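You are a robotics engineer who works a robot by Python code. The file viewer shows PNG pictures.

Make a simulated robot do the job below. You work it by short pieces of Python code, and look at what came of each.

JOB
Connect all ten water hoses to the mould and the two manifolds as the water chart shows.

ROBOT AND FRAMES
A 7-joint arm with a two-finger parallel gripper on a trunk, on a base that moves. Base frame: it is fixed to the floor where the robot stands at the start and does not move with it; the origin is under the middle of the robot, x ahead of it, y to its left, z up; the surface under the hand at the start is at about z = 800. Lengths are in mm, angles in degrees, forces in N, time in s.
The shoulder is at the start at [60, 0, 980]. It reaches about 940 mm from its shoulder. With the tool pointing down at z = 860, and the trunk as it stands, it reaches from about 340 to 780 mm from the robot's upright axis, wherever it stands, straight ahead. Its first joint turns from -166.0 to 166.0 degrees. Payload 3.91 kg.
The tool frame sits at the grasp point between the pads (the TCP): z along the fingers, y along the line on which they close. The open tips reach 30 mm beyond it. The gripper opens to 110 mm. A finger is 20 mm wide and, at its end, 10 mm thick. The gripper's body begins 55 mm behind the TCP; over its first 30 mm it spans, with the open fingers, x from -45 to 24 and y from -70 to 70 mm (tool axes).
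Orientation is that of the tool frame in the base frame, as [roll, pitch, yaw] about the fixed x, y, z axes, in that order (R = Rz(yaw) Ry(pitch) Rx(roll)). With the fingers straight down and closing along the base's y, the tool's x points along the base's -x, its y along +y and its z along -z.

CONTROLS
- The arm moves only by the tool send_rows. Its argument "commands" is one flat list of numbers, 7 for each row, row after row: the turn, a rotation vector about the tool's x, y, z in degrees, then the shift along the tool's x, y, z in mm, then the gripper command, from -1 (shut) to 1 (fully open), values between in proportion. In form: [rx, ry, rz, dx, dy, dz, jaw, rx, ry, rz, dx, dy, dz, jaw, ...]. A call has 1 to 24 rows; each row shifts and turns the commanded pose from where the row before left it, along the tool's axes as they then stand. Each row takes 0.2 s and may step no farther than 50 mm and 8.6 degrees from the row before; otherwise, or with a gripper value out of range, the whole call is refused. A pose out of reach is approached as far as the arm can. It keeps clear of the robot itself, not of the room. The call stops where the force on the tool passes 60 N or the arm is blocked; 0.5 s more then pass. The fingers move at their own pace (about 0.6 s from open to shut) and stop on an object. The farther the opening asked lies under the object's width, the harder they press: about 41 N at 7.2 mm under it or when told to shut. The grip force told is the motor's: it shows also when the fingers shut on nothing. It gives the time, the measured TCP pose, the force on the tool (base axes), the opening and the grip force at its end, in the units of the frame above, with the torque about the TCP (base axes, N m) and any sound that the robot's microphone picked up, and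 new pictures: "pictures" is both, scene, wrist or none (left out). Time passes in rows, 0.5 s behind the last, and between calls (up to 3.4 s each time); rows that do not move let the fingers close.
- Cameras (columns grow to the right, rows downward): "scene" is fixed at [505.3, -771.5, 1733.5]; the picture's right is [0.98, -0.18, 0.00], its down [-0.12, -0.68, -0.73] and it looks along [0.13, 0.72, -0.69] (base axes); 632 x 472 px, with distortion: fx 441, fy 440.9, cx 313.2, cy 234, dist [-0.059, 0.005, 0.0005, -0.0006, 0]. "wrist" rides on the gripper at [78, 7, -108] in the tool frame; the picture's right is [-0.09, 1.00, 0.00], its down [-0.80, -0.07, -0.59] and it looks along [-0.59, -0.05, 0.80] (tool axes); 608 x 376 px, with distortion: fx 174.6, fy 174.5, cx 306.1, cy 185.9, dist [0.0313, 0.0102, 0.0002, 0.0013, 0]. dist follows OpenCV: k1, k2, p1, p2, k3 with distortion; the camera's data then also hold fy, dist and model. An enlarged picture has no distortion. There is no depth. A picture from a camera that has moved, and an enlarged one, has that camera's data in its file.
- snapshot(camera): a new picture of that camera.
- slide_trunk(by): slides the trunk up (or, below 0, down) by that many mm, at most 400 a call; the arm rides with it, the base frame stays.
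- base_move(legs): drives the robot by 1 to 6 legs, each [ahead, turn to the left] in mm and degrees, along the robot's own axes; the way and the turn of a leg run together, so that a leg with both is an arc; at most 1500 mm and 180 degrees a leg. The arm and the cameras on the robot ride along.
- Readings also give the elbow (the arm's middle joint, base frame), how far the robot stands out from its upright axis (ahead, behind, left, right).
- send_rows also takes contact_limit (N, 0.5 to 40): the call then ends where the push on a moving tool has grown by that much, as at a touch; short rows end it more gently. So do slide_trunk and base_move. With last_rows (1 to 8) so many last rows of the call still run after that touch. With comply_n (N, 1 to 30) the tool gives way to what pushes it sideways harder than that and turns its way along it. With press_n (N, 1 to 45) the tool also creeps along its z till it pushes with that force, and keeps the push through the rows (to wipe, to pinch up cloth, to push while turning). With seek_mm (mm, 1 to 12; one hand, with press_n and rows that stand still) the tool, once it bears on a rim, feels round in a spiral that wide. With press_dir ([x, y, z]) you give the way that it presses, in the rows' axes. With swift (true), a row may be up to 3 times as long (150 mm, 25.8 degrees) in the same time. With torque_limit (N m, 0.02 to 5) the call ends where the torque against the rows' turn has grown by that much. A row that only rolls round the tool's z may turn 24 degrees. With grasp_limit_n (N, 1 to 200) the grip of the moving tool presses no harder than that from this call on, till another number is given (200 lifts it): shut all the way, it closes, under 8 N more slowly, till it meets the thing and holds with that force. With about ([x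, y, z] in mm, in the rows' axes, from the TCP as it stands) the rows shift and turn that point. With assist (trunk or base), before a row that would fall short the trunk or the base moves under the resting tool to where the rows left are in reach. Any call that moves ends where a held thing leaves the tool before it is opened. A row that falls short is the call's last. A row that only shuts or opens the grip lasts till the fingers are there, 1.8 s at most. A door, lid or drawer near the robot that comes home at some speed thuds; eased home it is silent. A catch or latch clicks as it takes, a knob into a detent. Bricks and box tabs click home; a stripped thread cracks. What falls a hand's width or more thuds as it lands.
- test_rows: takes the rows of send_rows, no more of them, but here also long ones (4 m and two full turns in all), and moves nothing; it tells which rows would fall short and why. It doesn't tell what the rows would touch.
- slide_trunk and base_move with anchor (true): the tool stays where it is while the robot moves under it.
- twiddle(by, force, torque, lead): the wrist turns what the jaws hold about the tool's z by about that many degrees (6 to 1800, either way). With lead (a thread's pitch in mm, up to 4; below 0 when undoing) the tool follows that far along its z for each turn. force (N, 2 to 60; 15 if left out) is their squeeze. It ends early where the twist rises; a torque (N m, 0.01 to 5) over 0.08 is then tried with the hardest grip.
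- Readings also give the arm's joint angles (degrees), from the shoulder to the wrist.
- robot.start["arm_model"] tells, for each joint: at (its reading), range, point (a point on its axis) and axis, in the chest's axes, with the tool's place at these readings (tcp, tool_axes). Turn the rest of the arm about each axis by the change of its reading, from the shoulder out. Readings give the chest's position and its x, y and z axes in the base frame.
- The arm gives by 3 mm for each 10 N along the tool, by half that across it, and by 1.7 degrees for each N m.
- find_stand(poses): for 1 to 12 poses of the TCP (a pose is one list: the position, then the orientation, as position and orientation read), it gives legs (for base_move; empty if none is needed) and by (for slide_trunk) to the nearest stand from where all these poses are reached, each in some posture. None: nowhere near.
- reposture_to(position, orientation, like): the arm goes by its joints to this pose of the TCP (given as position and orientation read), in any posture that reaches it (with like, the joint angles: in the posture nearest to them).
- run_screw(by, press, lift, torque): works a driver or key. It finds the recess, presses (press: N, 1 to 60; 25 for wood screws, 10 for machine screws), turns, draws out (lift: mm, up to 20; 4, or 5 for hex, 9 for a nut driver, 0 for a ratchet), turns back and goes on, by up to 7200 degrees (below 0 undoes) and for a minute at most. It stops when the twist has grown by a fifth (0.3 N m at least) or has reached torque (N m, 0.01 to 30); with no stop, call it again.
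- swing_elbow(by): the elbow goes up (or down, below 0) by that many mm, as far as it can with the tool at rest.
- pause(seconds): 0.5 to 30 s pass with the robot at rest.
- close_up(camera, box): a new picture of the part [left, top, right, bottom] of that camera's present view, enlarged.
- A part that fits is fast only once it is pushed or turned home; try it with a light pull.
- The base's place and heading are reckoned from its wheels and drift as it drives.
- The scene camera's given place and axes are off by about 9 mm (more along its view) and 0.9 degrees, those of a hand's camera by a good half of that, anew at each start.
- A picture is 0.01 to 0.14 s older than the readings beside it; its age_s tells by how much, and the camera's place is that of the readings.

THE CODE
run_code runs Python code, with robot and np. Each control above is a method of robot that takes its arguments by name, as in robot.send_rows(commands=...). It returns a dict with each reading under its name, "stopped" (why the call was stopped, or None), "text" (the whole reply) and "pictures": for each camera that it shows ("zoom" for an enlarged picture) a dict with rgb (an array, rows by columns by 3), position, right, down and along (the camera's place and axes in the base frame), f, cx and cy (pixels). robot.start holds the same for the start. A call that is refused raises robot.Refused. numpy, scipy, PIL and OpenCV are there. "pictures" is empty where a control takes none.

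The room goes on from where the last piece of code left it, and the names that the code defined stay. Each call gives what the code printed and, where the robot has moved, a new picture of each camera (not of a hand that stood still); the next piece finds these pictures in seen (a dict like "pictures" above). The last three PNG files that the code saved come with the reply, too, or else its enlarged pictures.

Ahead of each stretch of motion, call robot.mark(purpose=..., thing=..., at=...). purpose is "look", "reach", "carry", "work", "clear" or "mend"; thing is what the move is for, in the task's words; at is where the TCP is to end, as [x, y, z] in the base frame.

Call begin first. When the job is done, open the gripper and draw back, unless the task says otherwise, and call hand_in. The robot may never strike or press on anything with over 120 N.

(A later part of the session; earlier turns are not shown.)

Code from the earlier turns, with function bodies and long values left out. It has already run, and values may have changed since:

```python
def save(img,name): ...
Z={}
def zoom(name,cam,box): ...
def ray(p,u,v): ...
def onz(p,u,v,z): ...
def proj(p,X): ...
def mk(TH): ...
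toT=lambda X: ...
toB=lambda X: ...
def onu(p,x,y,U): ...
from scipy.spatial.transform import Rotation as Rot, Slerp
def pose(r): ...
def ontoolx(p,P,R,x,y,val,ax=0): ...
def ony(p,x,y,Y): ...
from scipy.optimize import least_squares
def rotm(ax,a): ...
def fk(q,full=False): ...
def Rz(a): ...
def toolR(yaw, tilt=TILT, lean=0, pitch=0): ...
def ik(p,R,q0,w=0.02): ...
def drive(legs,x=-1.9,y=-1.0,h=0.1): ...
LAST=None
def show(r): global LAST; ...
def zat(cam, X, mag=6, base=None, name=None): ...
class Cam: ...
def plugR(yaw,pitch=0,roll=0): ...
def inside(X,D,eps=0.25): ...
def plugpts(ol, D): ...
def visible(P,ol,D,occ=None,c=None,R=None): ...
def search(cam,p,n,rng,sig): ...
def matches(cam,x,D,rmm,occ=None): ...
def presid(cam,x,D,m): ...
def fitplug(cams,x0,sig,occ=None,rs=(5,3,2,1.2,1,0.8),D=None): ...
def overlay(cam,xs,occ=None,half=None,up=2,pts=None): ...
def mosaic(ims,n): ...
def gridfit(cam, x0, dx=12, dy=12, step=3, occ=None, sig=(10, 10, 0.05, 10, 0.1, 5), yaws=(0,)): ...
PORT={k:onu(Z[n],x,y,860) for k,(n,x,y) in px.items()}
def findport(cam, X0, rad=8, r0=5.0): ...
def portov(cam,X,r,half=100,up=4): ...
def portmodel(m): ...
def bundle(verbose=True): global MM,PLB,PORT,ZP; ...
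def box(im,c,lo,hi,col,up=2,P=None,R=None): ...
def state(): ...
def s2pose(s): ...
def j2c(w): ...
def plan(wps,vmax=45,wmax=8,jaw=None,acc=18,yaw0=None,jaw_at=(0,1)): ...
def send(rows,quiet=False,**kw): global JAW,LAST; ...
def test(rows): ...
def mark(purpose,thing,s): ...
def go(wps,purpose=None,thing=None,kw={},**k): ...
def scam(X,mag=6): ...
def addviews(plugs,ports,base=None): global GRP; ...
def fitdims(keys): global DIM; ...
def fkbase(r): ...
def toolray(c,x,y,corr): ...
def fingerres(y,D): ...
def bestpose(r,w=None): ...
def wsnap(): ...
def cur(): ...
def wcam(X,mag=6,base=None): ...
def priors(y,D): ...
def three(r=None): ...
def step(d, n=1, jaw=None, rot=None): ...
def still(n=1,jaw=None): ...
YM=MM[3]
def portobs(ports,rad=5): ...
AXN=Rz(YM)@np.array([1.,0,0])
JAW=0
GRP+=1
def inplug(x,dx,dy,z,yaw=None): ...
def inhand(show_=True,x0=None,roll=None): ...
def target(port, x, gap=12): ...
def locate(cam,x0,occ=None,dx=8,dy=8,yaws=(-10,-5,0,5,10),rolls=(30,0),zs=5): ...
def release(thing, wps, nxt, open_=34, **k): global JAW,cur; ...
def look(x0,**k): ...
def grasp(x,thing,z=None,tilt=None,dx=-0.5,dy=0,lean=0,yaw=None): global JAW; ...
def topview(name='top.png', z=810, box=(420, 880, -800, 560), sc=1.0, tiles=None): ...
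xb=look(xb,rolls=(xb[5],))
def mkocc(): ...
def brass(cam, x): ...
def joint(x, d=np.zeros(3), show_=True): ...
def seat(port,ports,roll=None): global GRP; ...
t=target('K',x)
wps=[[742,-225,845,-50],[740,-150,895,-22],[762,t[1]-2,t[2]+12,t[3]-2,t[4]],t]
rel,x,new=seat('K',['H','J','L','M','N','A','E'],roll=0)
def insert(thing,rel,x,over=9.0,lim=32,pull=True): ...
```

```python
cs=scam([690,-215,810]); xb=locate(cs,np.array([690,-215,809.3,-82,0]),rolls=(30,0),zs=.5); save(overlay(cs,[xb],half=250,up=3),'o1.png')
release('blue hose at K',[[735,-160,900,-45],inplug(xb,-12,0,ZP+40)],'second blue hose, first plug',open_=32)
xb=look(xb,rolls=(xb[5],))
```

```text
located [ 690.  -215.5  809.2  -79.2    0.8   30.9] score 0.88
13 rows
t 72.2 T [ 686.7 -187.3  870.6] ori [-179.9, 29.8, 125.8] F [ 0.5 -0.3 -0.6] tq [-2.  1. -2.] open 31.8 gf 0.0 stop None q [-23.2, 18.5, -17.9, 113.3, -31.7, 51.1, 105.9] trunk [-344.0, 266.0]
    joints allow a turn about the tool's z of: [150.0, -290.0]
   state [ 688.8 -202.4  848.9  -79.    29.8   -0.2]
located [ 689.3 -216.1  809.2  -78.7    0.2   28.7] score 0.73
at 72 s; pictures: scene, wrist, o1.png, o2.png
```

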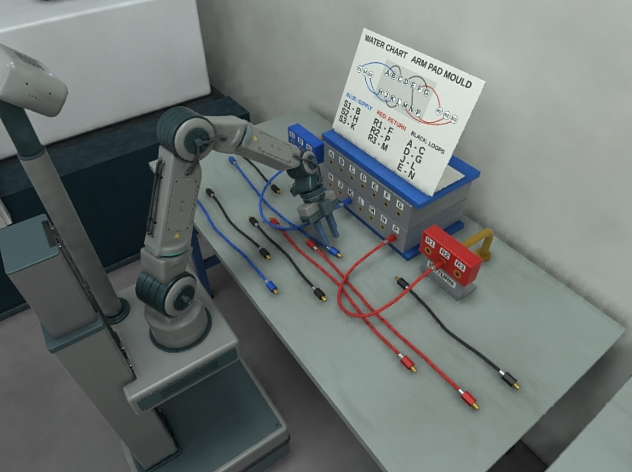

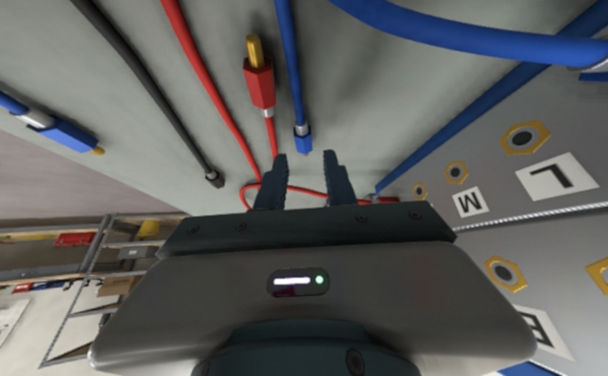

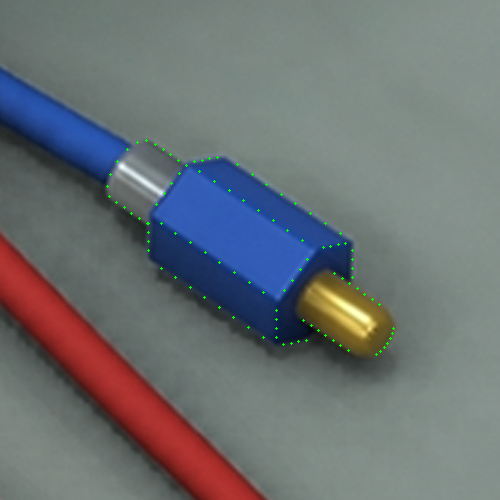

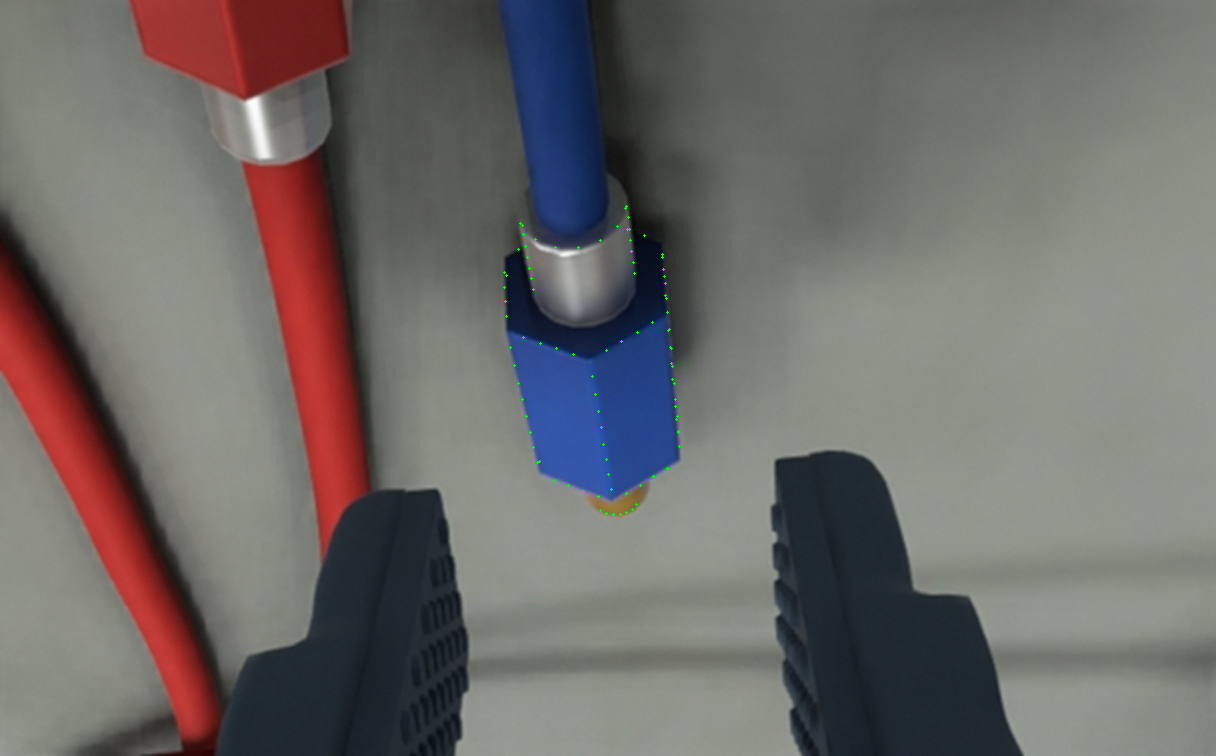

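```python
x=grasp(xb,'second blue hose, first plug',dy=1)
if 16<LAST['opening']<21:
    x=joint(x); t=target('H',x); print(np.array(t))
    wps=[[675,-218,860,-82],[590,-210,930,-92],[510,-175,955,-85]]
    rows,S_=plan(wps,vmax=32,acc=12); test(rows)
    r=go(wps,'carry','second blue hose to port H',vmax=32,acc=12)
    zoom('s','scene',[195,130,405,287]);
```

```text
t 74.0 T [ 685.4 -200.9  830.3] ori [179.8, 30.4, 125.9] F [-0.2  0.1  5. ] tq [-2.  4. -4.] open 19.3 gf 40.4 stop None q [-22.6, 22.1, -19.3, 116.4, -34.0, 44.3, 108.9] trunk [-344.0, 266.0]
    mean force: [0.16, 0.5, 5.5] | joints allow a turn about the tool's z of: [150.0, -300.0]
   state [ 687.7 -216.3  809.4  -78.9   30.4    0.1]
plug [ 686.9 -213.9  810.4  -78.3   -0.6   30.1] score 0.75 0.32 78 in tool [-0.5 -0.3 24.9]
joint [ 687.2 -215.5  809.5  -78.2   -0.3   30. ] 0.33 in tool [-1.4 -0.3 26.5]
[793.6  -1.6 855.3   0.5  30.7   0. ]
test 10 every row is in reach
10 rows
t 76.5 T [ 509.1 -163.3  975. ] ori [-180.0, 30.1, 120.0] F [ 0.7  1.1 -1.4] tq [-3.  0. -2.] open 19.3 gf 40.9 stop None q [-31.4, -13.0, -11.5, 129.5, -32.7, 74.7, 117.4] trunk [-344.0, 266.0]
    joints allow a turn about the tool's z of: [60.0, -330.0]
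   state [ 510.5 -178.8  954.3  -84.8   30.1   -0. ]
at 76 s; pictures: scene, wrist, o1.png, s.png
```

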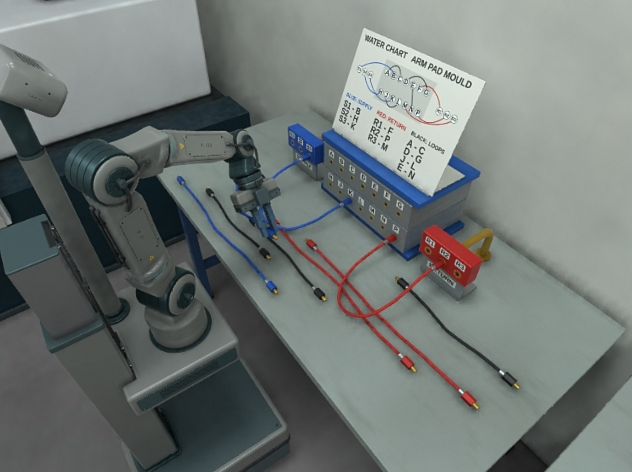

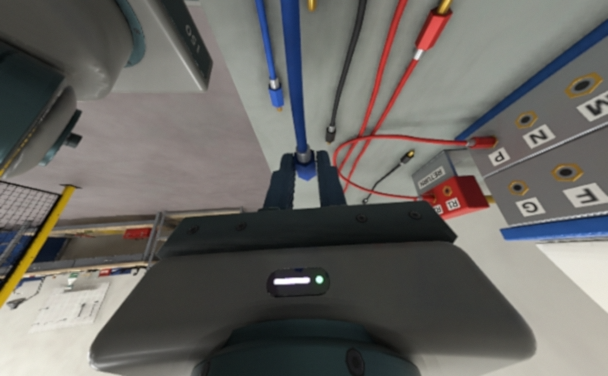

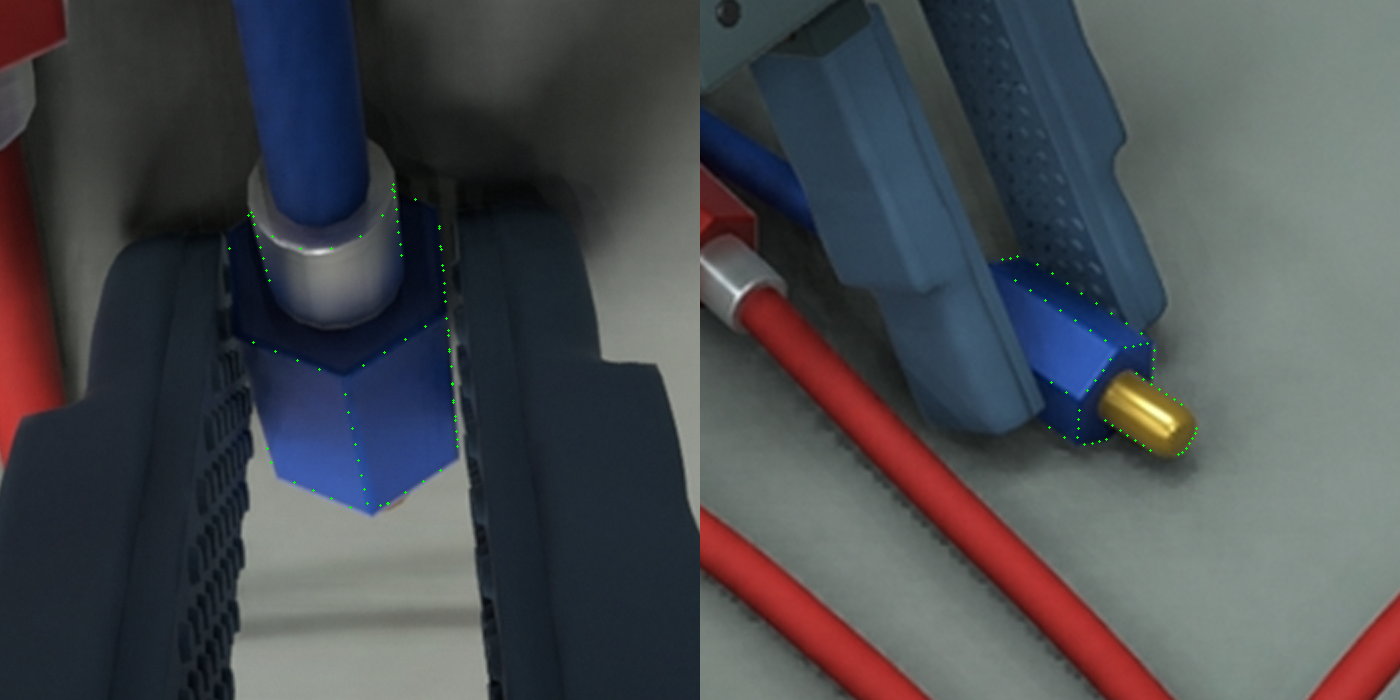

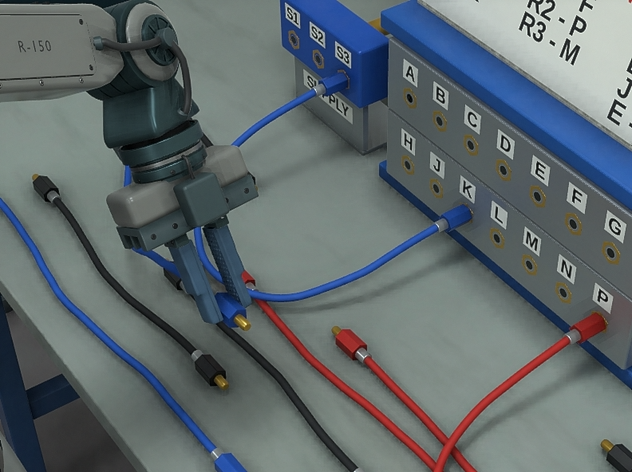

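```python
wps=[[575,-110,965,-55],[700,-15,930,-12],[760,t[1]-1,t[2]+14,t[3]-1,t[4]],t]
r=go(wps,'carry','second blue hose to port H',vmax=34,acc=12)
rel,x,new=seat('H',['J','L','M','S2','S1'],roll=30)
topview()
```

```text
15 rows
t 80.1 T [779.    2.4 880.7] ori [179.5, 30.6, -155.0] F [ 0.2 -0.4 -0.5] tq [-1.  0. -1.] open 19.3 gf 41.0 stop None q [-24.6, 20.8, -7.5, 107.1, -15.4, 23.7, 30.7] trunk [-344.0, 266.0]
    joints allow a turn about the tool's z of: [210.0, -240.0]
   state [794.8   2.9 858.9   0.4  30.6   0.4]
J [ 0.  -0.3  0.2] 4.9 0.05 ; L [ 0.  -0.4  0. ] 4.87 0.04 ; M [ 0.  -0.4  0. ] 4.86 0.04 ; S2 [ 0.  -0.1  0.6] 4.96 0.05 ; S1 [ 0.  -0.1  0.7] 4.99 0.05 ; 
plug [791.3   2.6 860.2   0.5  -0.1  30.9] score 0.7 0.36 78 in tool [ 0.1 -0.3 24.1]
cam shift [-0.2 -0.2  0.4] port-tip (along, left, up) [13.06, -4.49, -4.38] yaw -0.5 pitch -0.1
joint [793.4   2.5 859.2   0.6   0.   30.8] 0.4 in tool [-1.2 -0.3 26. ]
cam shift [-0.2 -0.2  0.4] port-tip (along, left, up) [10.99, -4.53, -3.46] yaw -0.3 pitch 0.0
at 80 s; pictures: scene, wrist, o1.png, top.png
```

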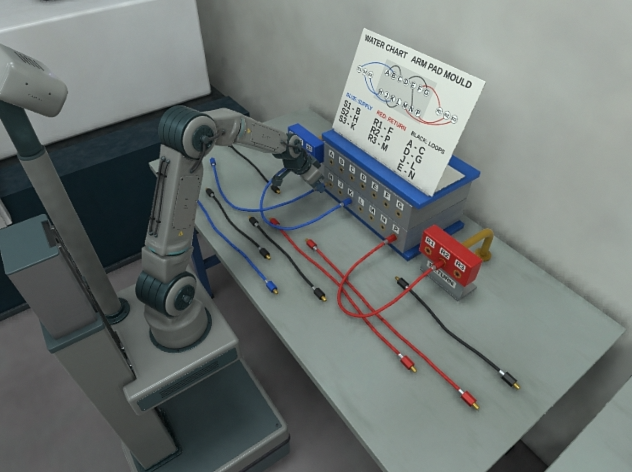

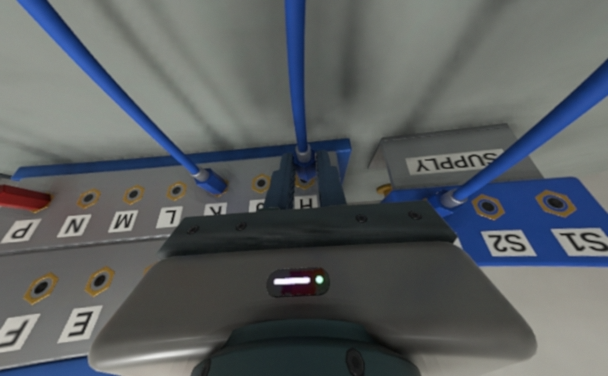

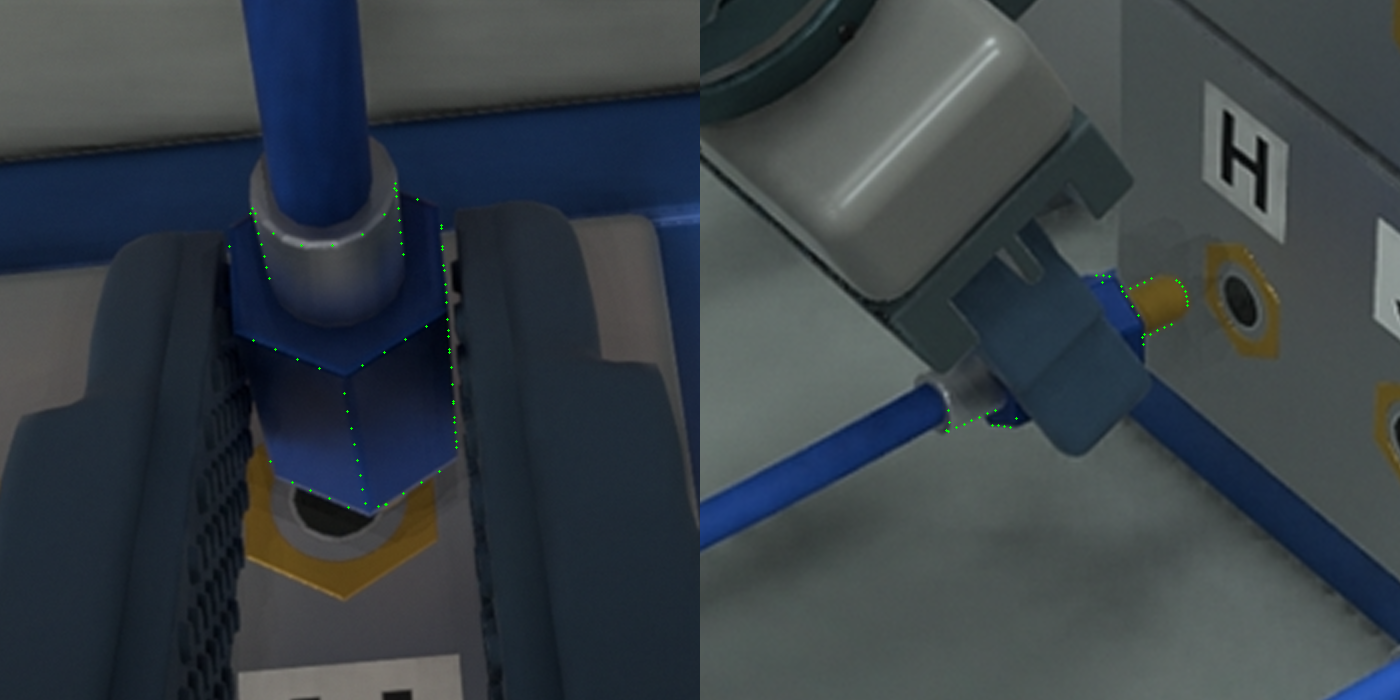

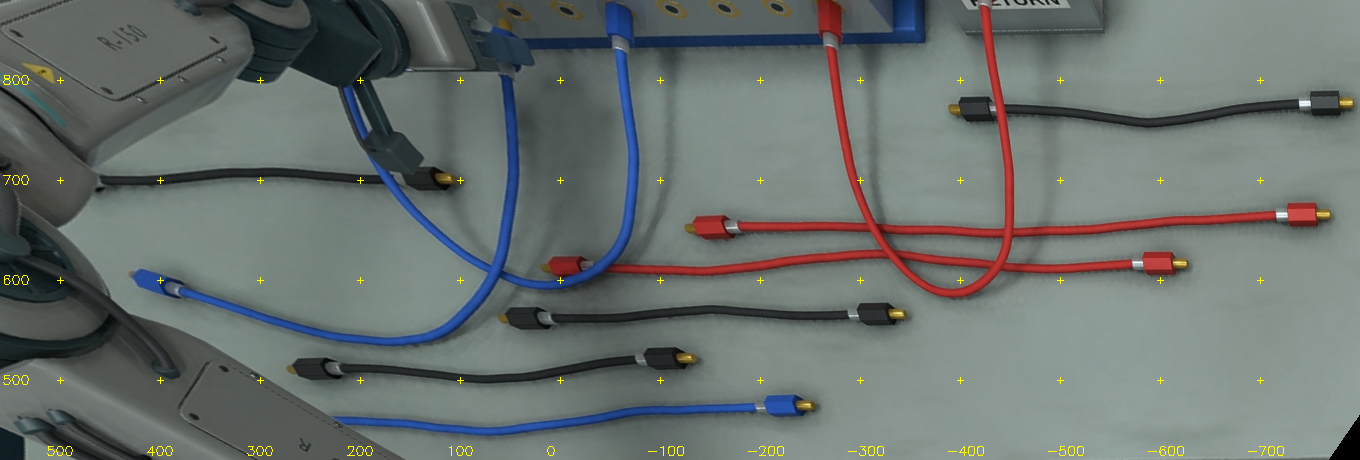

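```python
ok=insert('second blue hose into port H',rel,x)
cs=scam([605,405,810]); xb=locate(cs,np.array([603,400,809.3,72,0]),rolls=(30,0,15,45),zs=.5,dx=24,dy=24); save(overlay(cs,[xb],half=250,up=3),'o1.png')
```

```text
t 82.2 T [804.7  -1.9 877. ] ori [179.6, 30.0, -154.7] F [-17.2   1.6   2.3] tq [ 1. 24.  7.] open 19.3 gf 41.3 stop None q [-20.8, 24.4, -5.1, 101.8, -13.0, 25.6, 26.6] trunk [-344.0, 266.0]
    joints allow a turn about the tool's z of: [210.0, -240.0] | heard: snap
   state [820.3  -1.6 855.9   0.6  29.9   0.3]
advance 25.5 of 25.0 snap True
t 83.3 T [803.8  -2.5 876. ] ori [179.3, 31.3, -154.8] F [8.6 4.  2.7] tq [ 12. -26.  11.] open 19.3 gf 41.1 stop None q [-21.9, 23.6, -6.1, 103.6, -14.0, 23.1, 27.9] trunk [-344.0, 266.0]
    mean force: [5.6, 7.15, 2.99] | joints allow a turn about the tool's z of: [210.0, -240.0]
   state [820.5  -1.4 855.2   0.7  31.3   0.5]
pull: moved 0.1 force 8.2
located [592.4 397.6 809.3  73.2  -4.3  25.6] score 0.68
at 83 s; pictures: scene, wrist, o1.png
```

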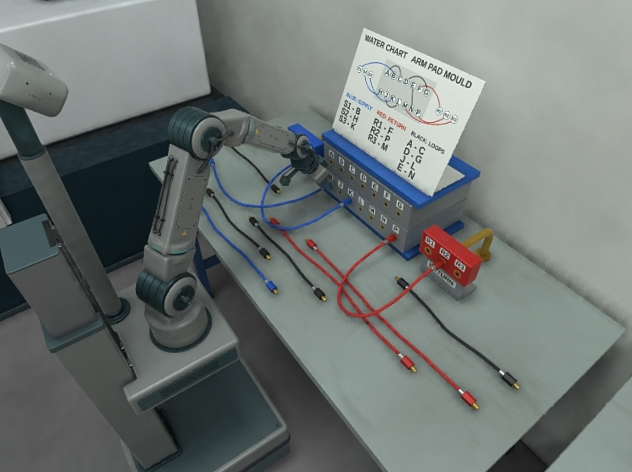

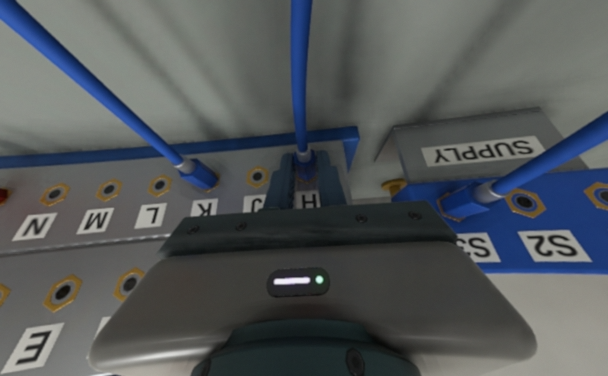

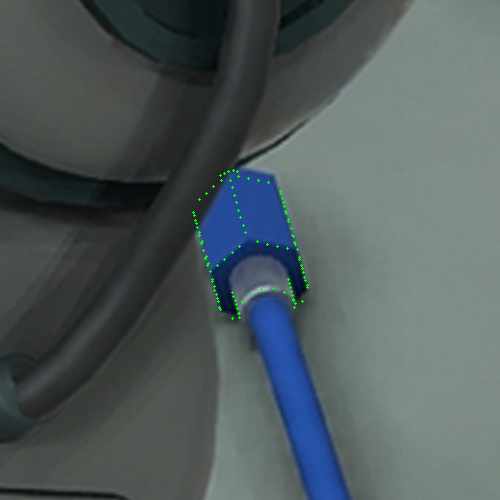

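```python
xb[4]=0
release('second blue hose at H',[[750,50,950,12],[635,270,935,55],inplug(xb,-12,0,ZP+40)],'second blue hose, second plug',open_=34)
xb=look(xb,rolls=(30,0,15,45))
```

```text
14 rows
t 87.5 T [584.4 372.4 874.8] ori [179.9, 29.9, -82.4] F [-0.2 -0.5  0.2] tq [-3. -3. -2.] open 34.0 gf 0.2 stop None q [-37.2, 31.0, 21.2, 93.6, -2.0, 28.7, -18.3] trunk [-344.0, 266.0]
    joints allow a turn about the tool's z of: [230.0, -200.0]
   state [589.1 386.8 852.   72.8  29.9   0. ]
located [594.6 400.  808.8  74.2   0.5  26.6] score 0.72
at 88 s; pictures: scene, wrist, o2.png
```

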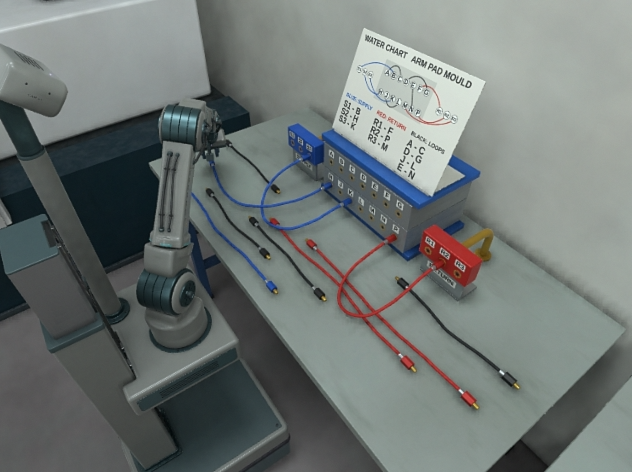

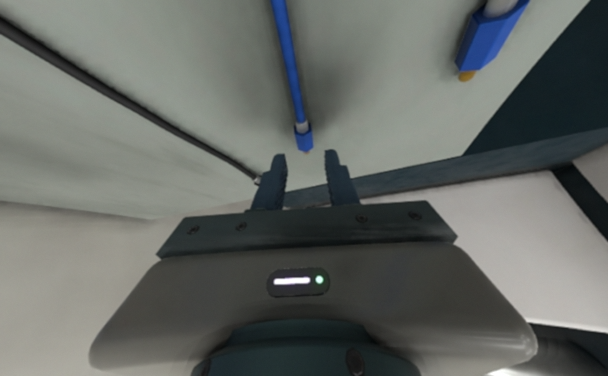

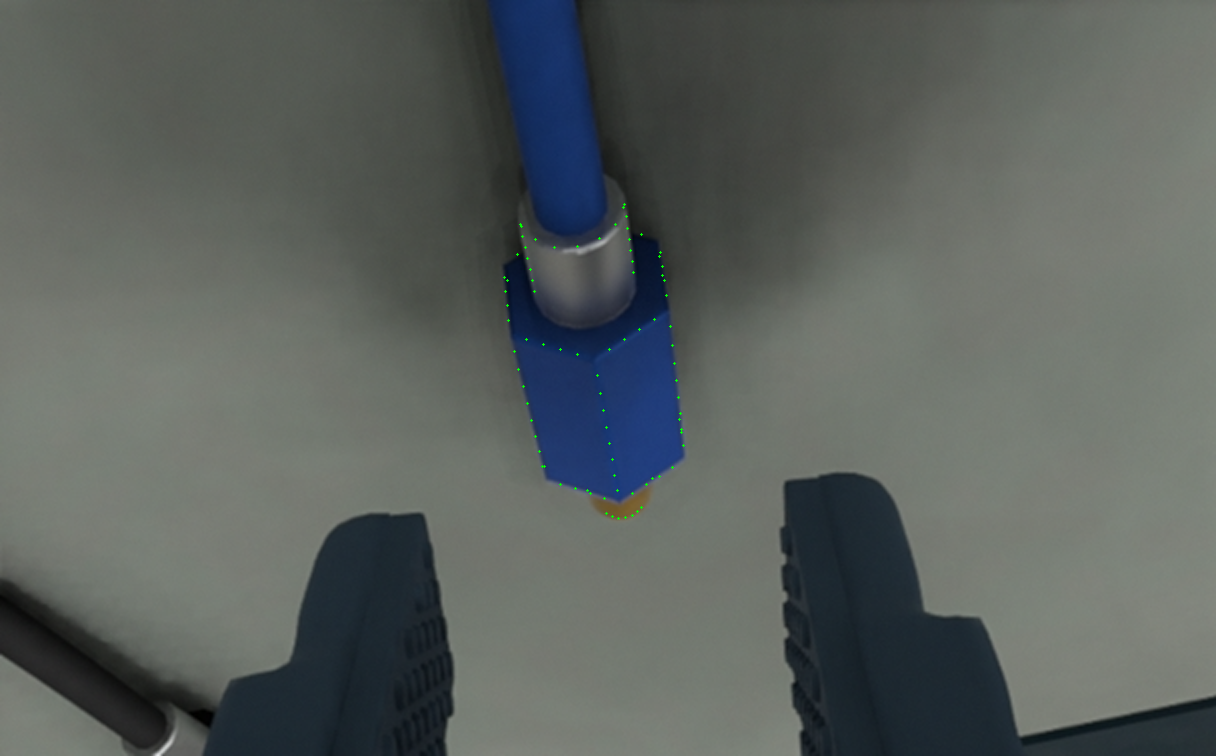

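```python
x=grasp(xb,'second blue hose, second plug')
if 16<LAST['opening']<21:
    t=target('S2',x); print(np.array(t))
    wps=[[605,385,850,68],[680,265,915,35],[755,t[1]+4,t[2]+5,t[3]+3,t[4]],t]
    r=go(wps,'carry','second blue hose to port S2',vmax=34,acc=12)
    rel,x,new=seat('S2',['S1','J','L','A','B'],roll=x[5])
```

```text
t 89.6 T [590.1 386.1 830.1] ori [-180.0, 30.0, -80.8] F [-0.2 -1.6  4.5] tq [ 0.  1. -1.] open 19.0 gf 41.2 stop None q [-37.9, 36.3, 21.0, 92.5, -3.2, 24.9, -19.8] trunk [-344.0, 266.0]
    mean force: [0.04, -0.73, 3.57] | joints allow a turn about the tool's z of: [240.0, -200.0]
   state [594.9 401.1 809.2  74.3  30.   -0.1]
plug [594.5 398.4 810.6  74.   -1.   22.7] score 0.72 0.34 64 in tool [-0.5 -0.3 24.5]
[792.5 168.4 899.    1.2  31.    0. ]
13 rows
t 92.6 T [777.9 167.3 920.7] ori [179.8, 30.9, -154.1] F [-0.   0.2 -1. ] tq [ 4. -1.  1.] open 16.8 gf 40.9 stop None q [-46.7, 28.8, -16.1, 88.2, -13.9, 38.5, 42.3] trunk [-344.0, 266.0]
    joints allow a turn about the tool's z of: [180.0, -240.0]
   state [793.9 167.8 898.8   1.1  30.9   0.1]
S1 [ 0.  -1.3  0.4] 4.89 0.05 ; J [0.  0.8 0.6] 4.81 0.05 ; L [0.  1.4 0.5] 4.81 0.05 ; A [ 0.   0.3 -0.1] 4.82 0.04 ; B [ 0.   0.6 -0.1] 4.81 0.05 ; 
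plug [787.8 167.6 900.6   1.    3.5  30.8] score 0.42 0.77 56 in tool [ 2.1 -0.1 22.4]
cam shift [ 1.3 -0.9 -0.3] port-tip (along, left, up) [15.28, -0.52, -2.3] yaw 0.0 pitch 3.5
tip hidden from scene 0.5
cam shift [ 1.3 -0.9 -0.3] port-tip (along, left, up) [15.28, -0.52, -2.3] yaw 0.0 pitch 3.5
at 93 s; pictures: scene, wrist, o1.png
```

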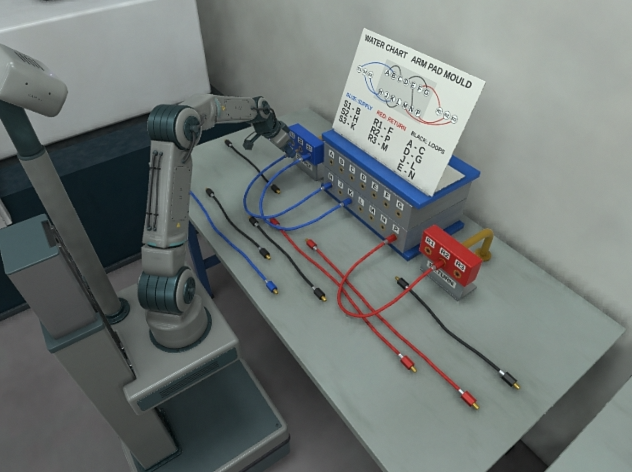

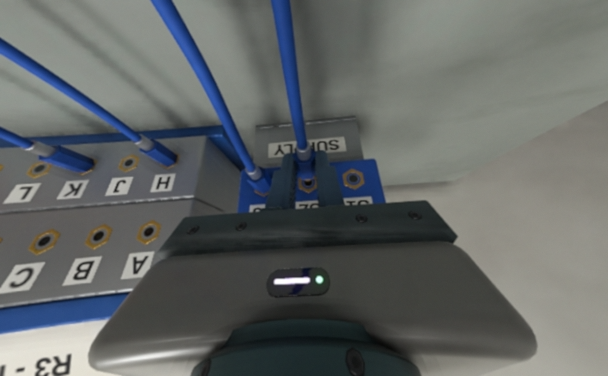

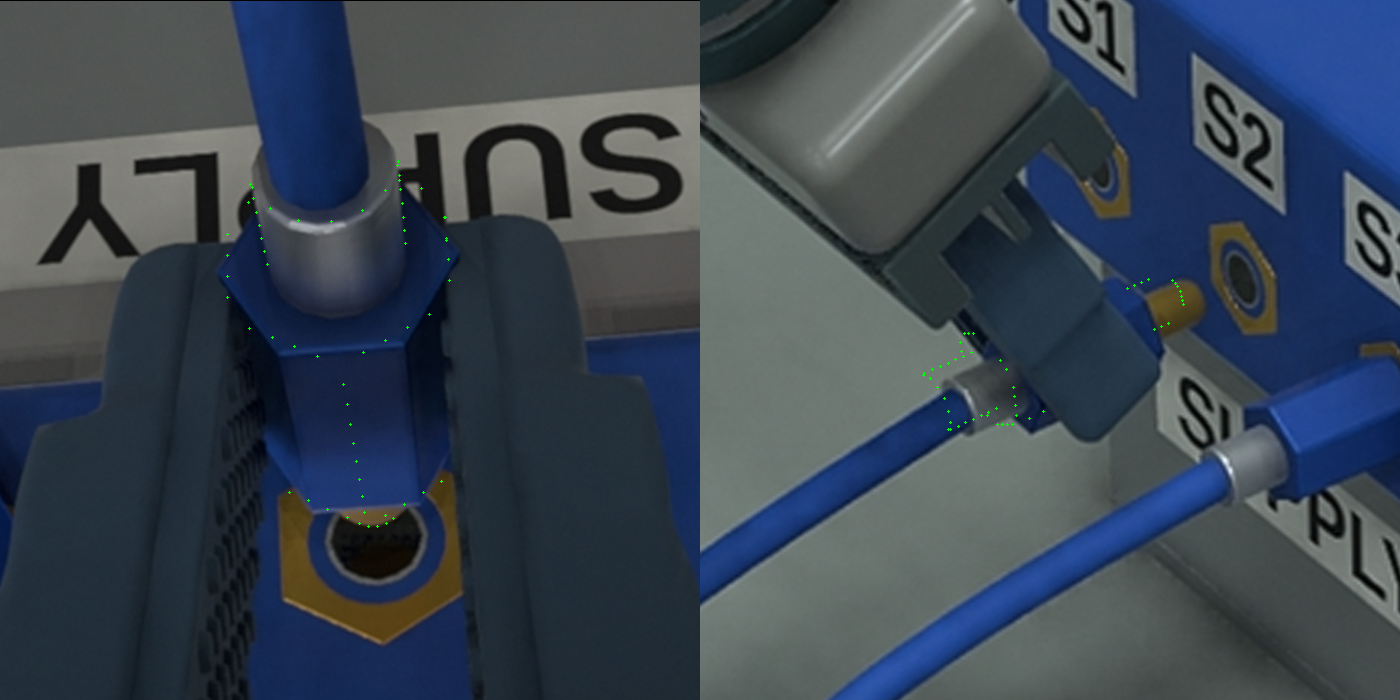

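```python
rel,x,new=seat('S2',['S1','J','L','A','B'])
```

```text
S1 [ 0.  -1.3  0.4] 4.89 0.05 ; J [0.  0.8 0.6] 4.81 0.05 ; L [0.  1.4 0.5] 4.8 0.05 ; A [ 0.   0.3 -0.1] 4.83 0.04 ; B [ 0.   0.6 -0.1] 4.81 0.05 ; 
plug [792.  167.4 898.3   0.7   4.1   0.5] score 0.68 0.46 66 in tool [-0.3 -0.4 26.4]
cam shift [ 1.3 -0.9 -0.3] port-tip (along, left, up) [11.1, -0.11, -0.36] yaw -0.3 pitch 4.1
joint [792.7 167.4 898.    0.9   4.2   0.5] 0.3 in tool [-0.7 -0.4 27.1]
cam shift [ 1.3 -0.9 -0.3] port-tip (along, left, up) [10.43, -0.24, -0.06] yaw -0.0 pitch 4.2
at 93 s; pictures: o1.png
```

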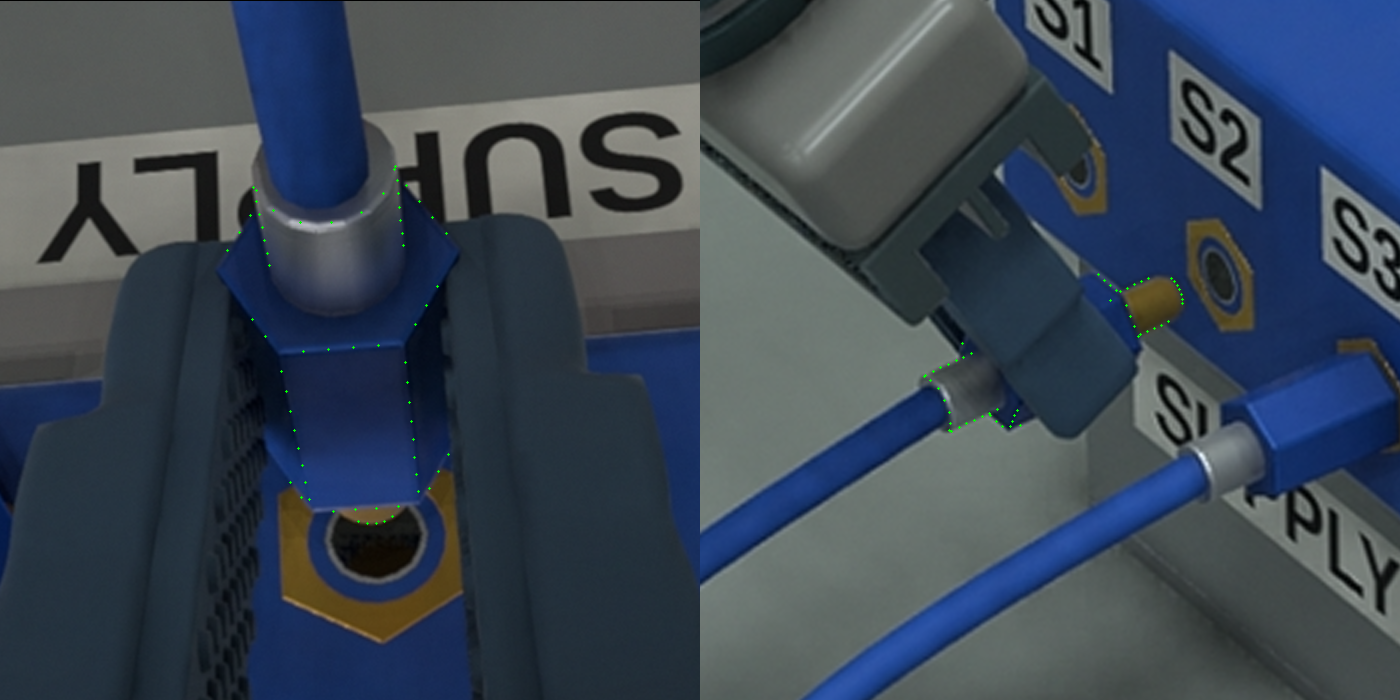

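```python
ok=insert('second blue hose into port S2',rel,x)
topview()
```

```text
t 94.8 T [804.8 168.2 924.8] ori [-179.7, 25.8, -154.0] F [-21.9  -1.9   1.8] tq [ -0.  17. -12.] open 16.8 gf 40.7 stop None q [-40.6, 33.7, -12.2, 77.5, -8.4, 47.4, 35.3] trunk [-344.0, 266.0]
    joints allow a turn about the tool's z of: [170.0, -230.0] | heard: snap
   state [818.  168.1 902.    1.1  25.8  -0.1]
advance 24.0 of 24.4 snap True
t 95.9 T [804.1 168.1 922.9] ori [179.7, 27.6, -154.1] F [10.5  1.5  3.4] tq [  4. -41.   4.] open 16.7 gf 41.1 stop None q [-41.9, 32.4, -13.0, 80.2, -9.7, 44.4, 36.8] trunk [-344.0, 266.0]
    mean force: [8.36, 7.01, 4.63] | joints allow a turn about the tool's z of: [180.0, -230.0]
   state [818.7 168.  900.7   1.1  27.6   0.2]
pull: moved 0.6 force 10.6
at 96 s; pictures: scene, wrist, top.png
```

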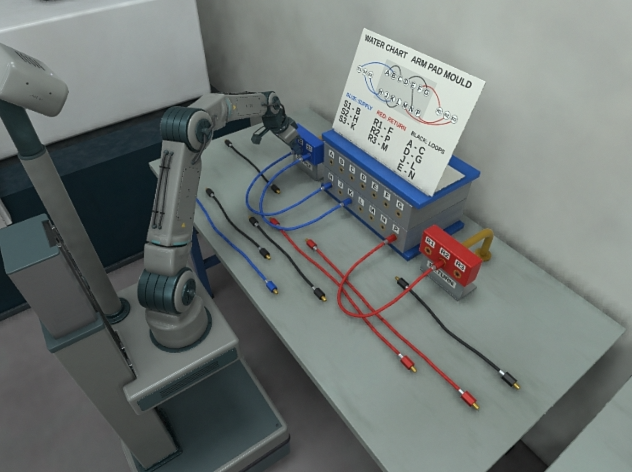

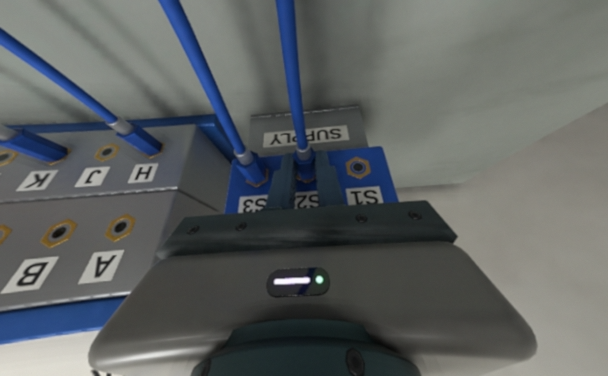

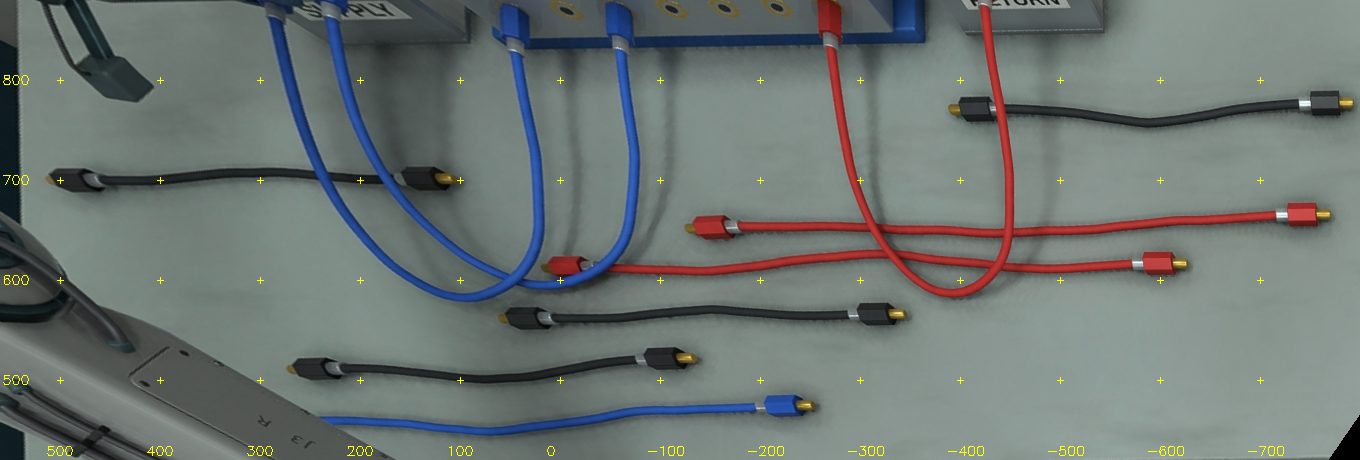

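```python
zoom('s1','scene',[225,180,330,258]);
zoom('s2','scene',[295,255,400,333]);
```

```text
at 96 s; pictures: s1.png, s2.png
```

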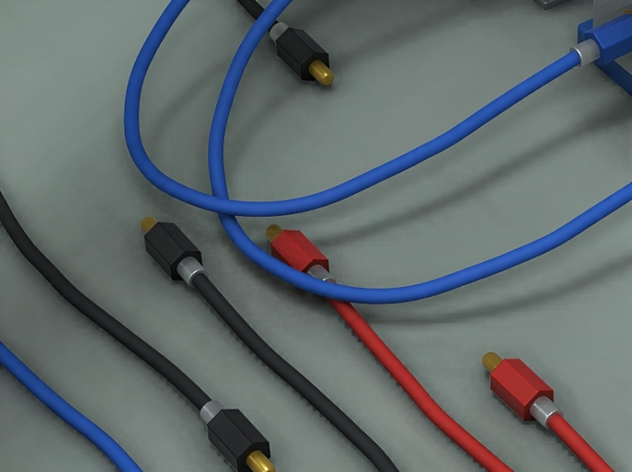

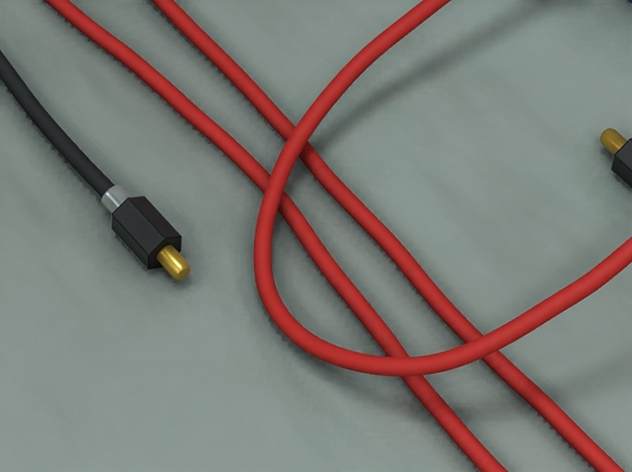

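```python
cs=scam(PLB['k2l']); xb=locate(cs,np.r_[PLB['k2l'],91,0],rolls=(30,),zs=.3)
release('second blue hose at S2',[[720,125,965,25],[600,45,915,75],inplug(xb,-10,2,ZP+45)],'black hose for J-L, first plug',open_=28)
xb=look(xb,rolls=(30,))
```

```text
located [562.3  31.1 809.2  90.4  -0.1  27.2] score 0.78
14 rows
t 99.9 T [562.8   4.9 878.4] ori [-179.9, 29.9, -64.8] F [0.2 0.9 0.4] tq [-3. -3.  1.] open 27.7 gf 0.0 stop None q [-13.9, 3.7, -5.3, 131.2, 41.7, 48.6, -110.8] trunk [-344.0, 266.0]
    joints allow a turn about the tool's z of: [280.0, -60.0]
   state [562.1  20.1 856.7  90.3  29.9  -0. ]
located [562.4  30.8 809.1  90.8   0.3  29.3] score 0.71
at 100 s; pictures: scene, wrist, o2.png
```

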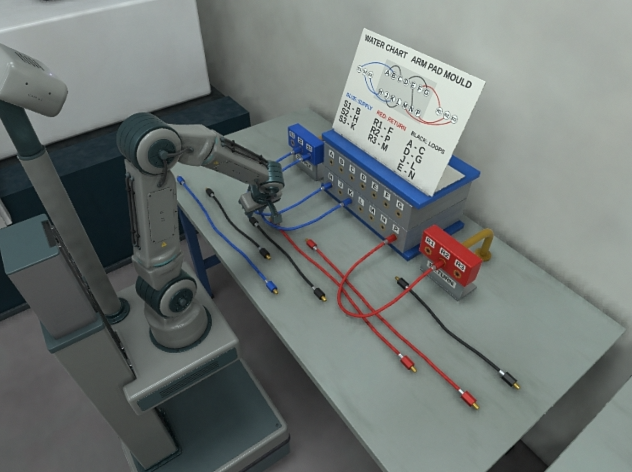

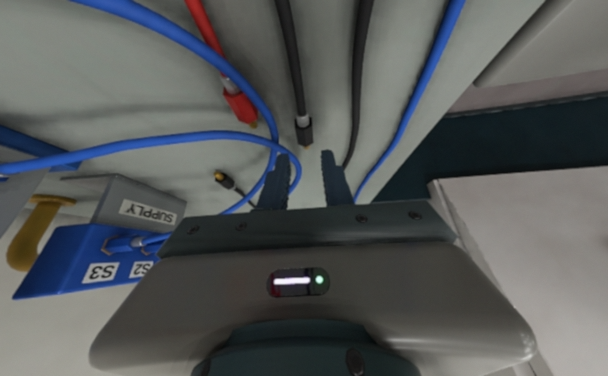

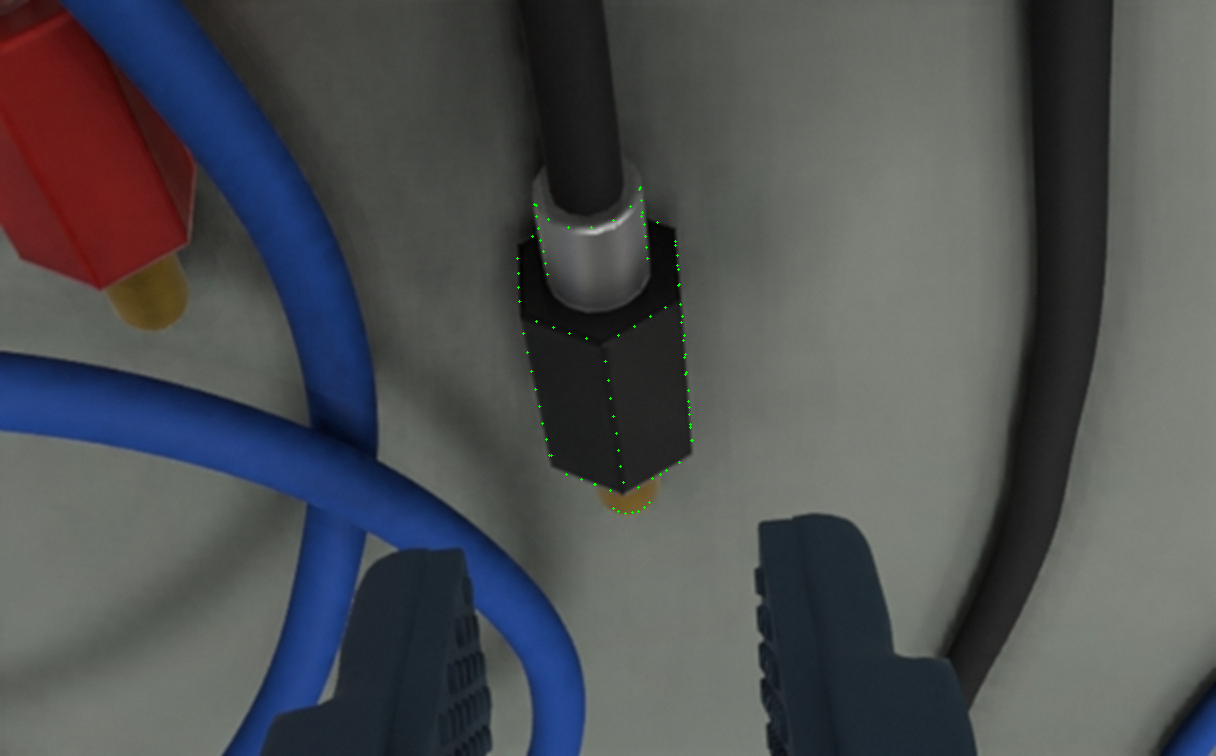

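```python
def tri(c1,p1,c2,p2):
    d1=c1.ray(*p1); d2=c2.ray(*p2); t=np.linalg.lstsq(np.stack([d1,-d2],1),c2.o-c1.o,rcond=None)[0]; a=c1.o+d1*t[0]; b=c2.o+d2*t[1]; return (a+b)/2,np.linalg.norm(a-b)
c=wcam(xb[:3],4.5); print(tri(c,(170,238),Cam(Z['s1'],'scene'),(222,203)), [c.on(*q,818) for q in [(150,130),(170,200)]],[c.on(*q,830) for q in [(240,285),(278,350)]])
x=grasp(xb,'black hose for J-L, first plug',dy=1.5,z=ZP+1.3)
if 16<LAST['opening']<21:
    t=target('J',x); print(np.array(t))
    wps=[[560,22,850,90],[590,35,915,84],[680,28,925,55],[750,-20,895,18],[772,t[1]+1,t[2]+8,t[3]+2,t[4]],t]
    r=go(wps,'carry','black hose to port J',vmax=30,acc=12)
    rel,x,new=seat('J',['L','M','N','S1'])
    topview()
```

```text
(array([598.8,  43.7, 814.1]), np.float64(1.378615178506734)) [array([592.3,   1.7, 818. ]), array([593.5,  23.6, 818. ])] [array([580.4,  42.6, 830. ]), array([575. ,  77.3, 830. ])]
t 102.0 T [558.6  16.  831.6] ori [-180.0, 30.0, -64.2] F [-1.3 -0.1  2.9] tq [5. 4. 0.] open 19.3 gf 41.5 stop None q [-13.8, 9.2, -3.5, 134.6, 48.7, 42.0, -119.2] trunk [-344.0, 266.0]
    mean force: [-0.56, 0.31, 2.9] | joints allow a turn about the tool's z of: [300.0, -50.0]
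   state [558.4  30.2 809.7  90.9  30.   -0. ]
plug [558.8  28.8 810.7  91.3  -1.2  30.6] score 0.76 0.44 76 in tool [-1.5 -0.3 25.4]
[794.9 -51.6 854.4   0.7  31.2   0. ]
17 rows
t 105.9 T [778.6 -50.5 873. ] ori [-179.9, 31.3, -154.1] F [-0.2 -0.2  0. ] tq [-3.  1.  3.] open 19.3 gf 41.2 stop None q [-33.7, 21.0, -25.9, 110.8, 10.1, 19.6, 2.3] trunk [-344.0, 266.0]
    joints allow a turn about the tool's z of: [220.0, -240.0]
   state [795.2 -49.8 852.4   1.   31.2  -0.1]
L [ 0.  -0.2  0.5] 4.87 0.05 ; M [ 0.  -0.1  0.5] 4.87 0.05 ; N [ 0.  -0.1  0.5] 4.85 0.04 ; S1 [0.  0.8 6. ] 4.44 0.7 BAD; 
plug [794.4 -50.2 852.9   1.5   0.1  30.5] score 0.73 0.49 76 in tool [-1.8 -0.4 26.1]
cam shift [ 0.2 -0.3  0.4] port-tip (along, left, up) [11.22, -2.29, 2.81] yaw 0.5 pitch 0.1
joint [795.5 -50.2 852.4   1.7   0.4  30.3] 0.37 in tool [-2.5 -0.4 27.1]
cam shift [ 0.2 -0.3  0.4] port-tip (along, left, up) [10.13, -2.41, 3.13] yaw 0.7 pitch 0.4
at 106 s; pictures: scene, wrist, o1.png, top.png
```

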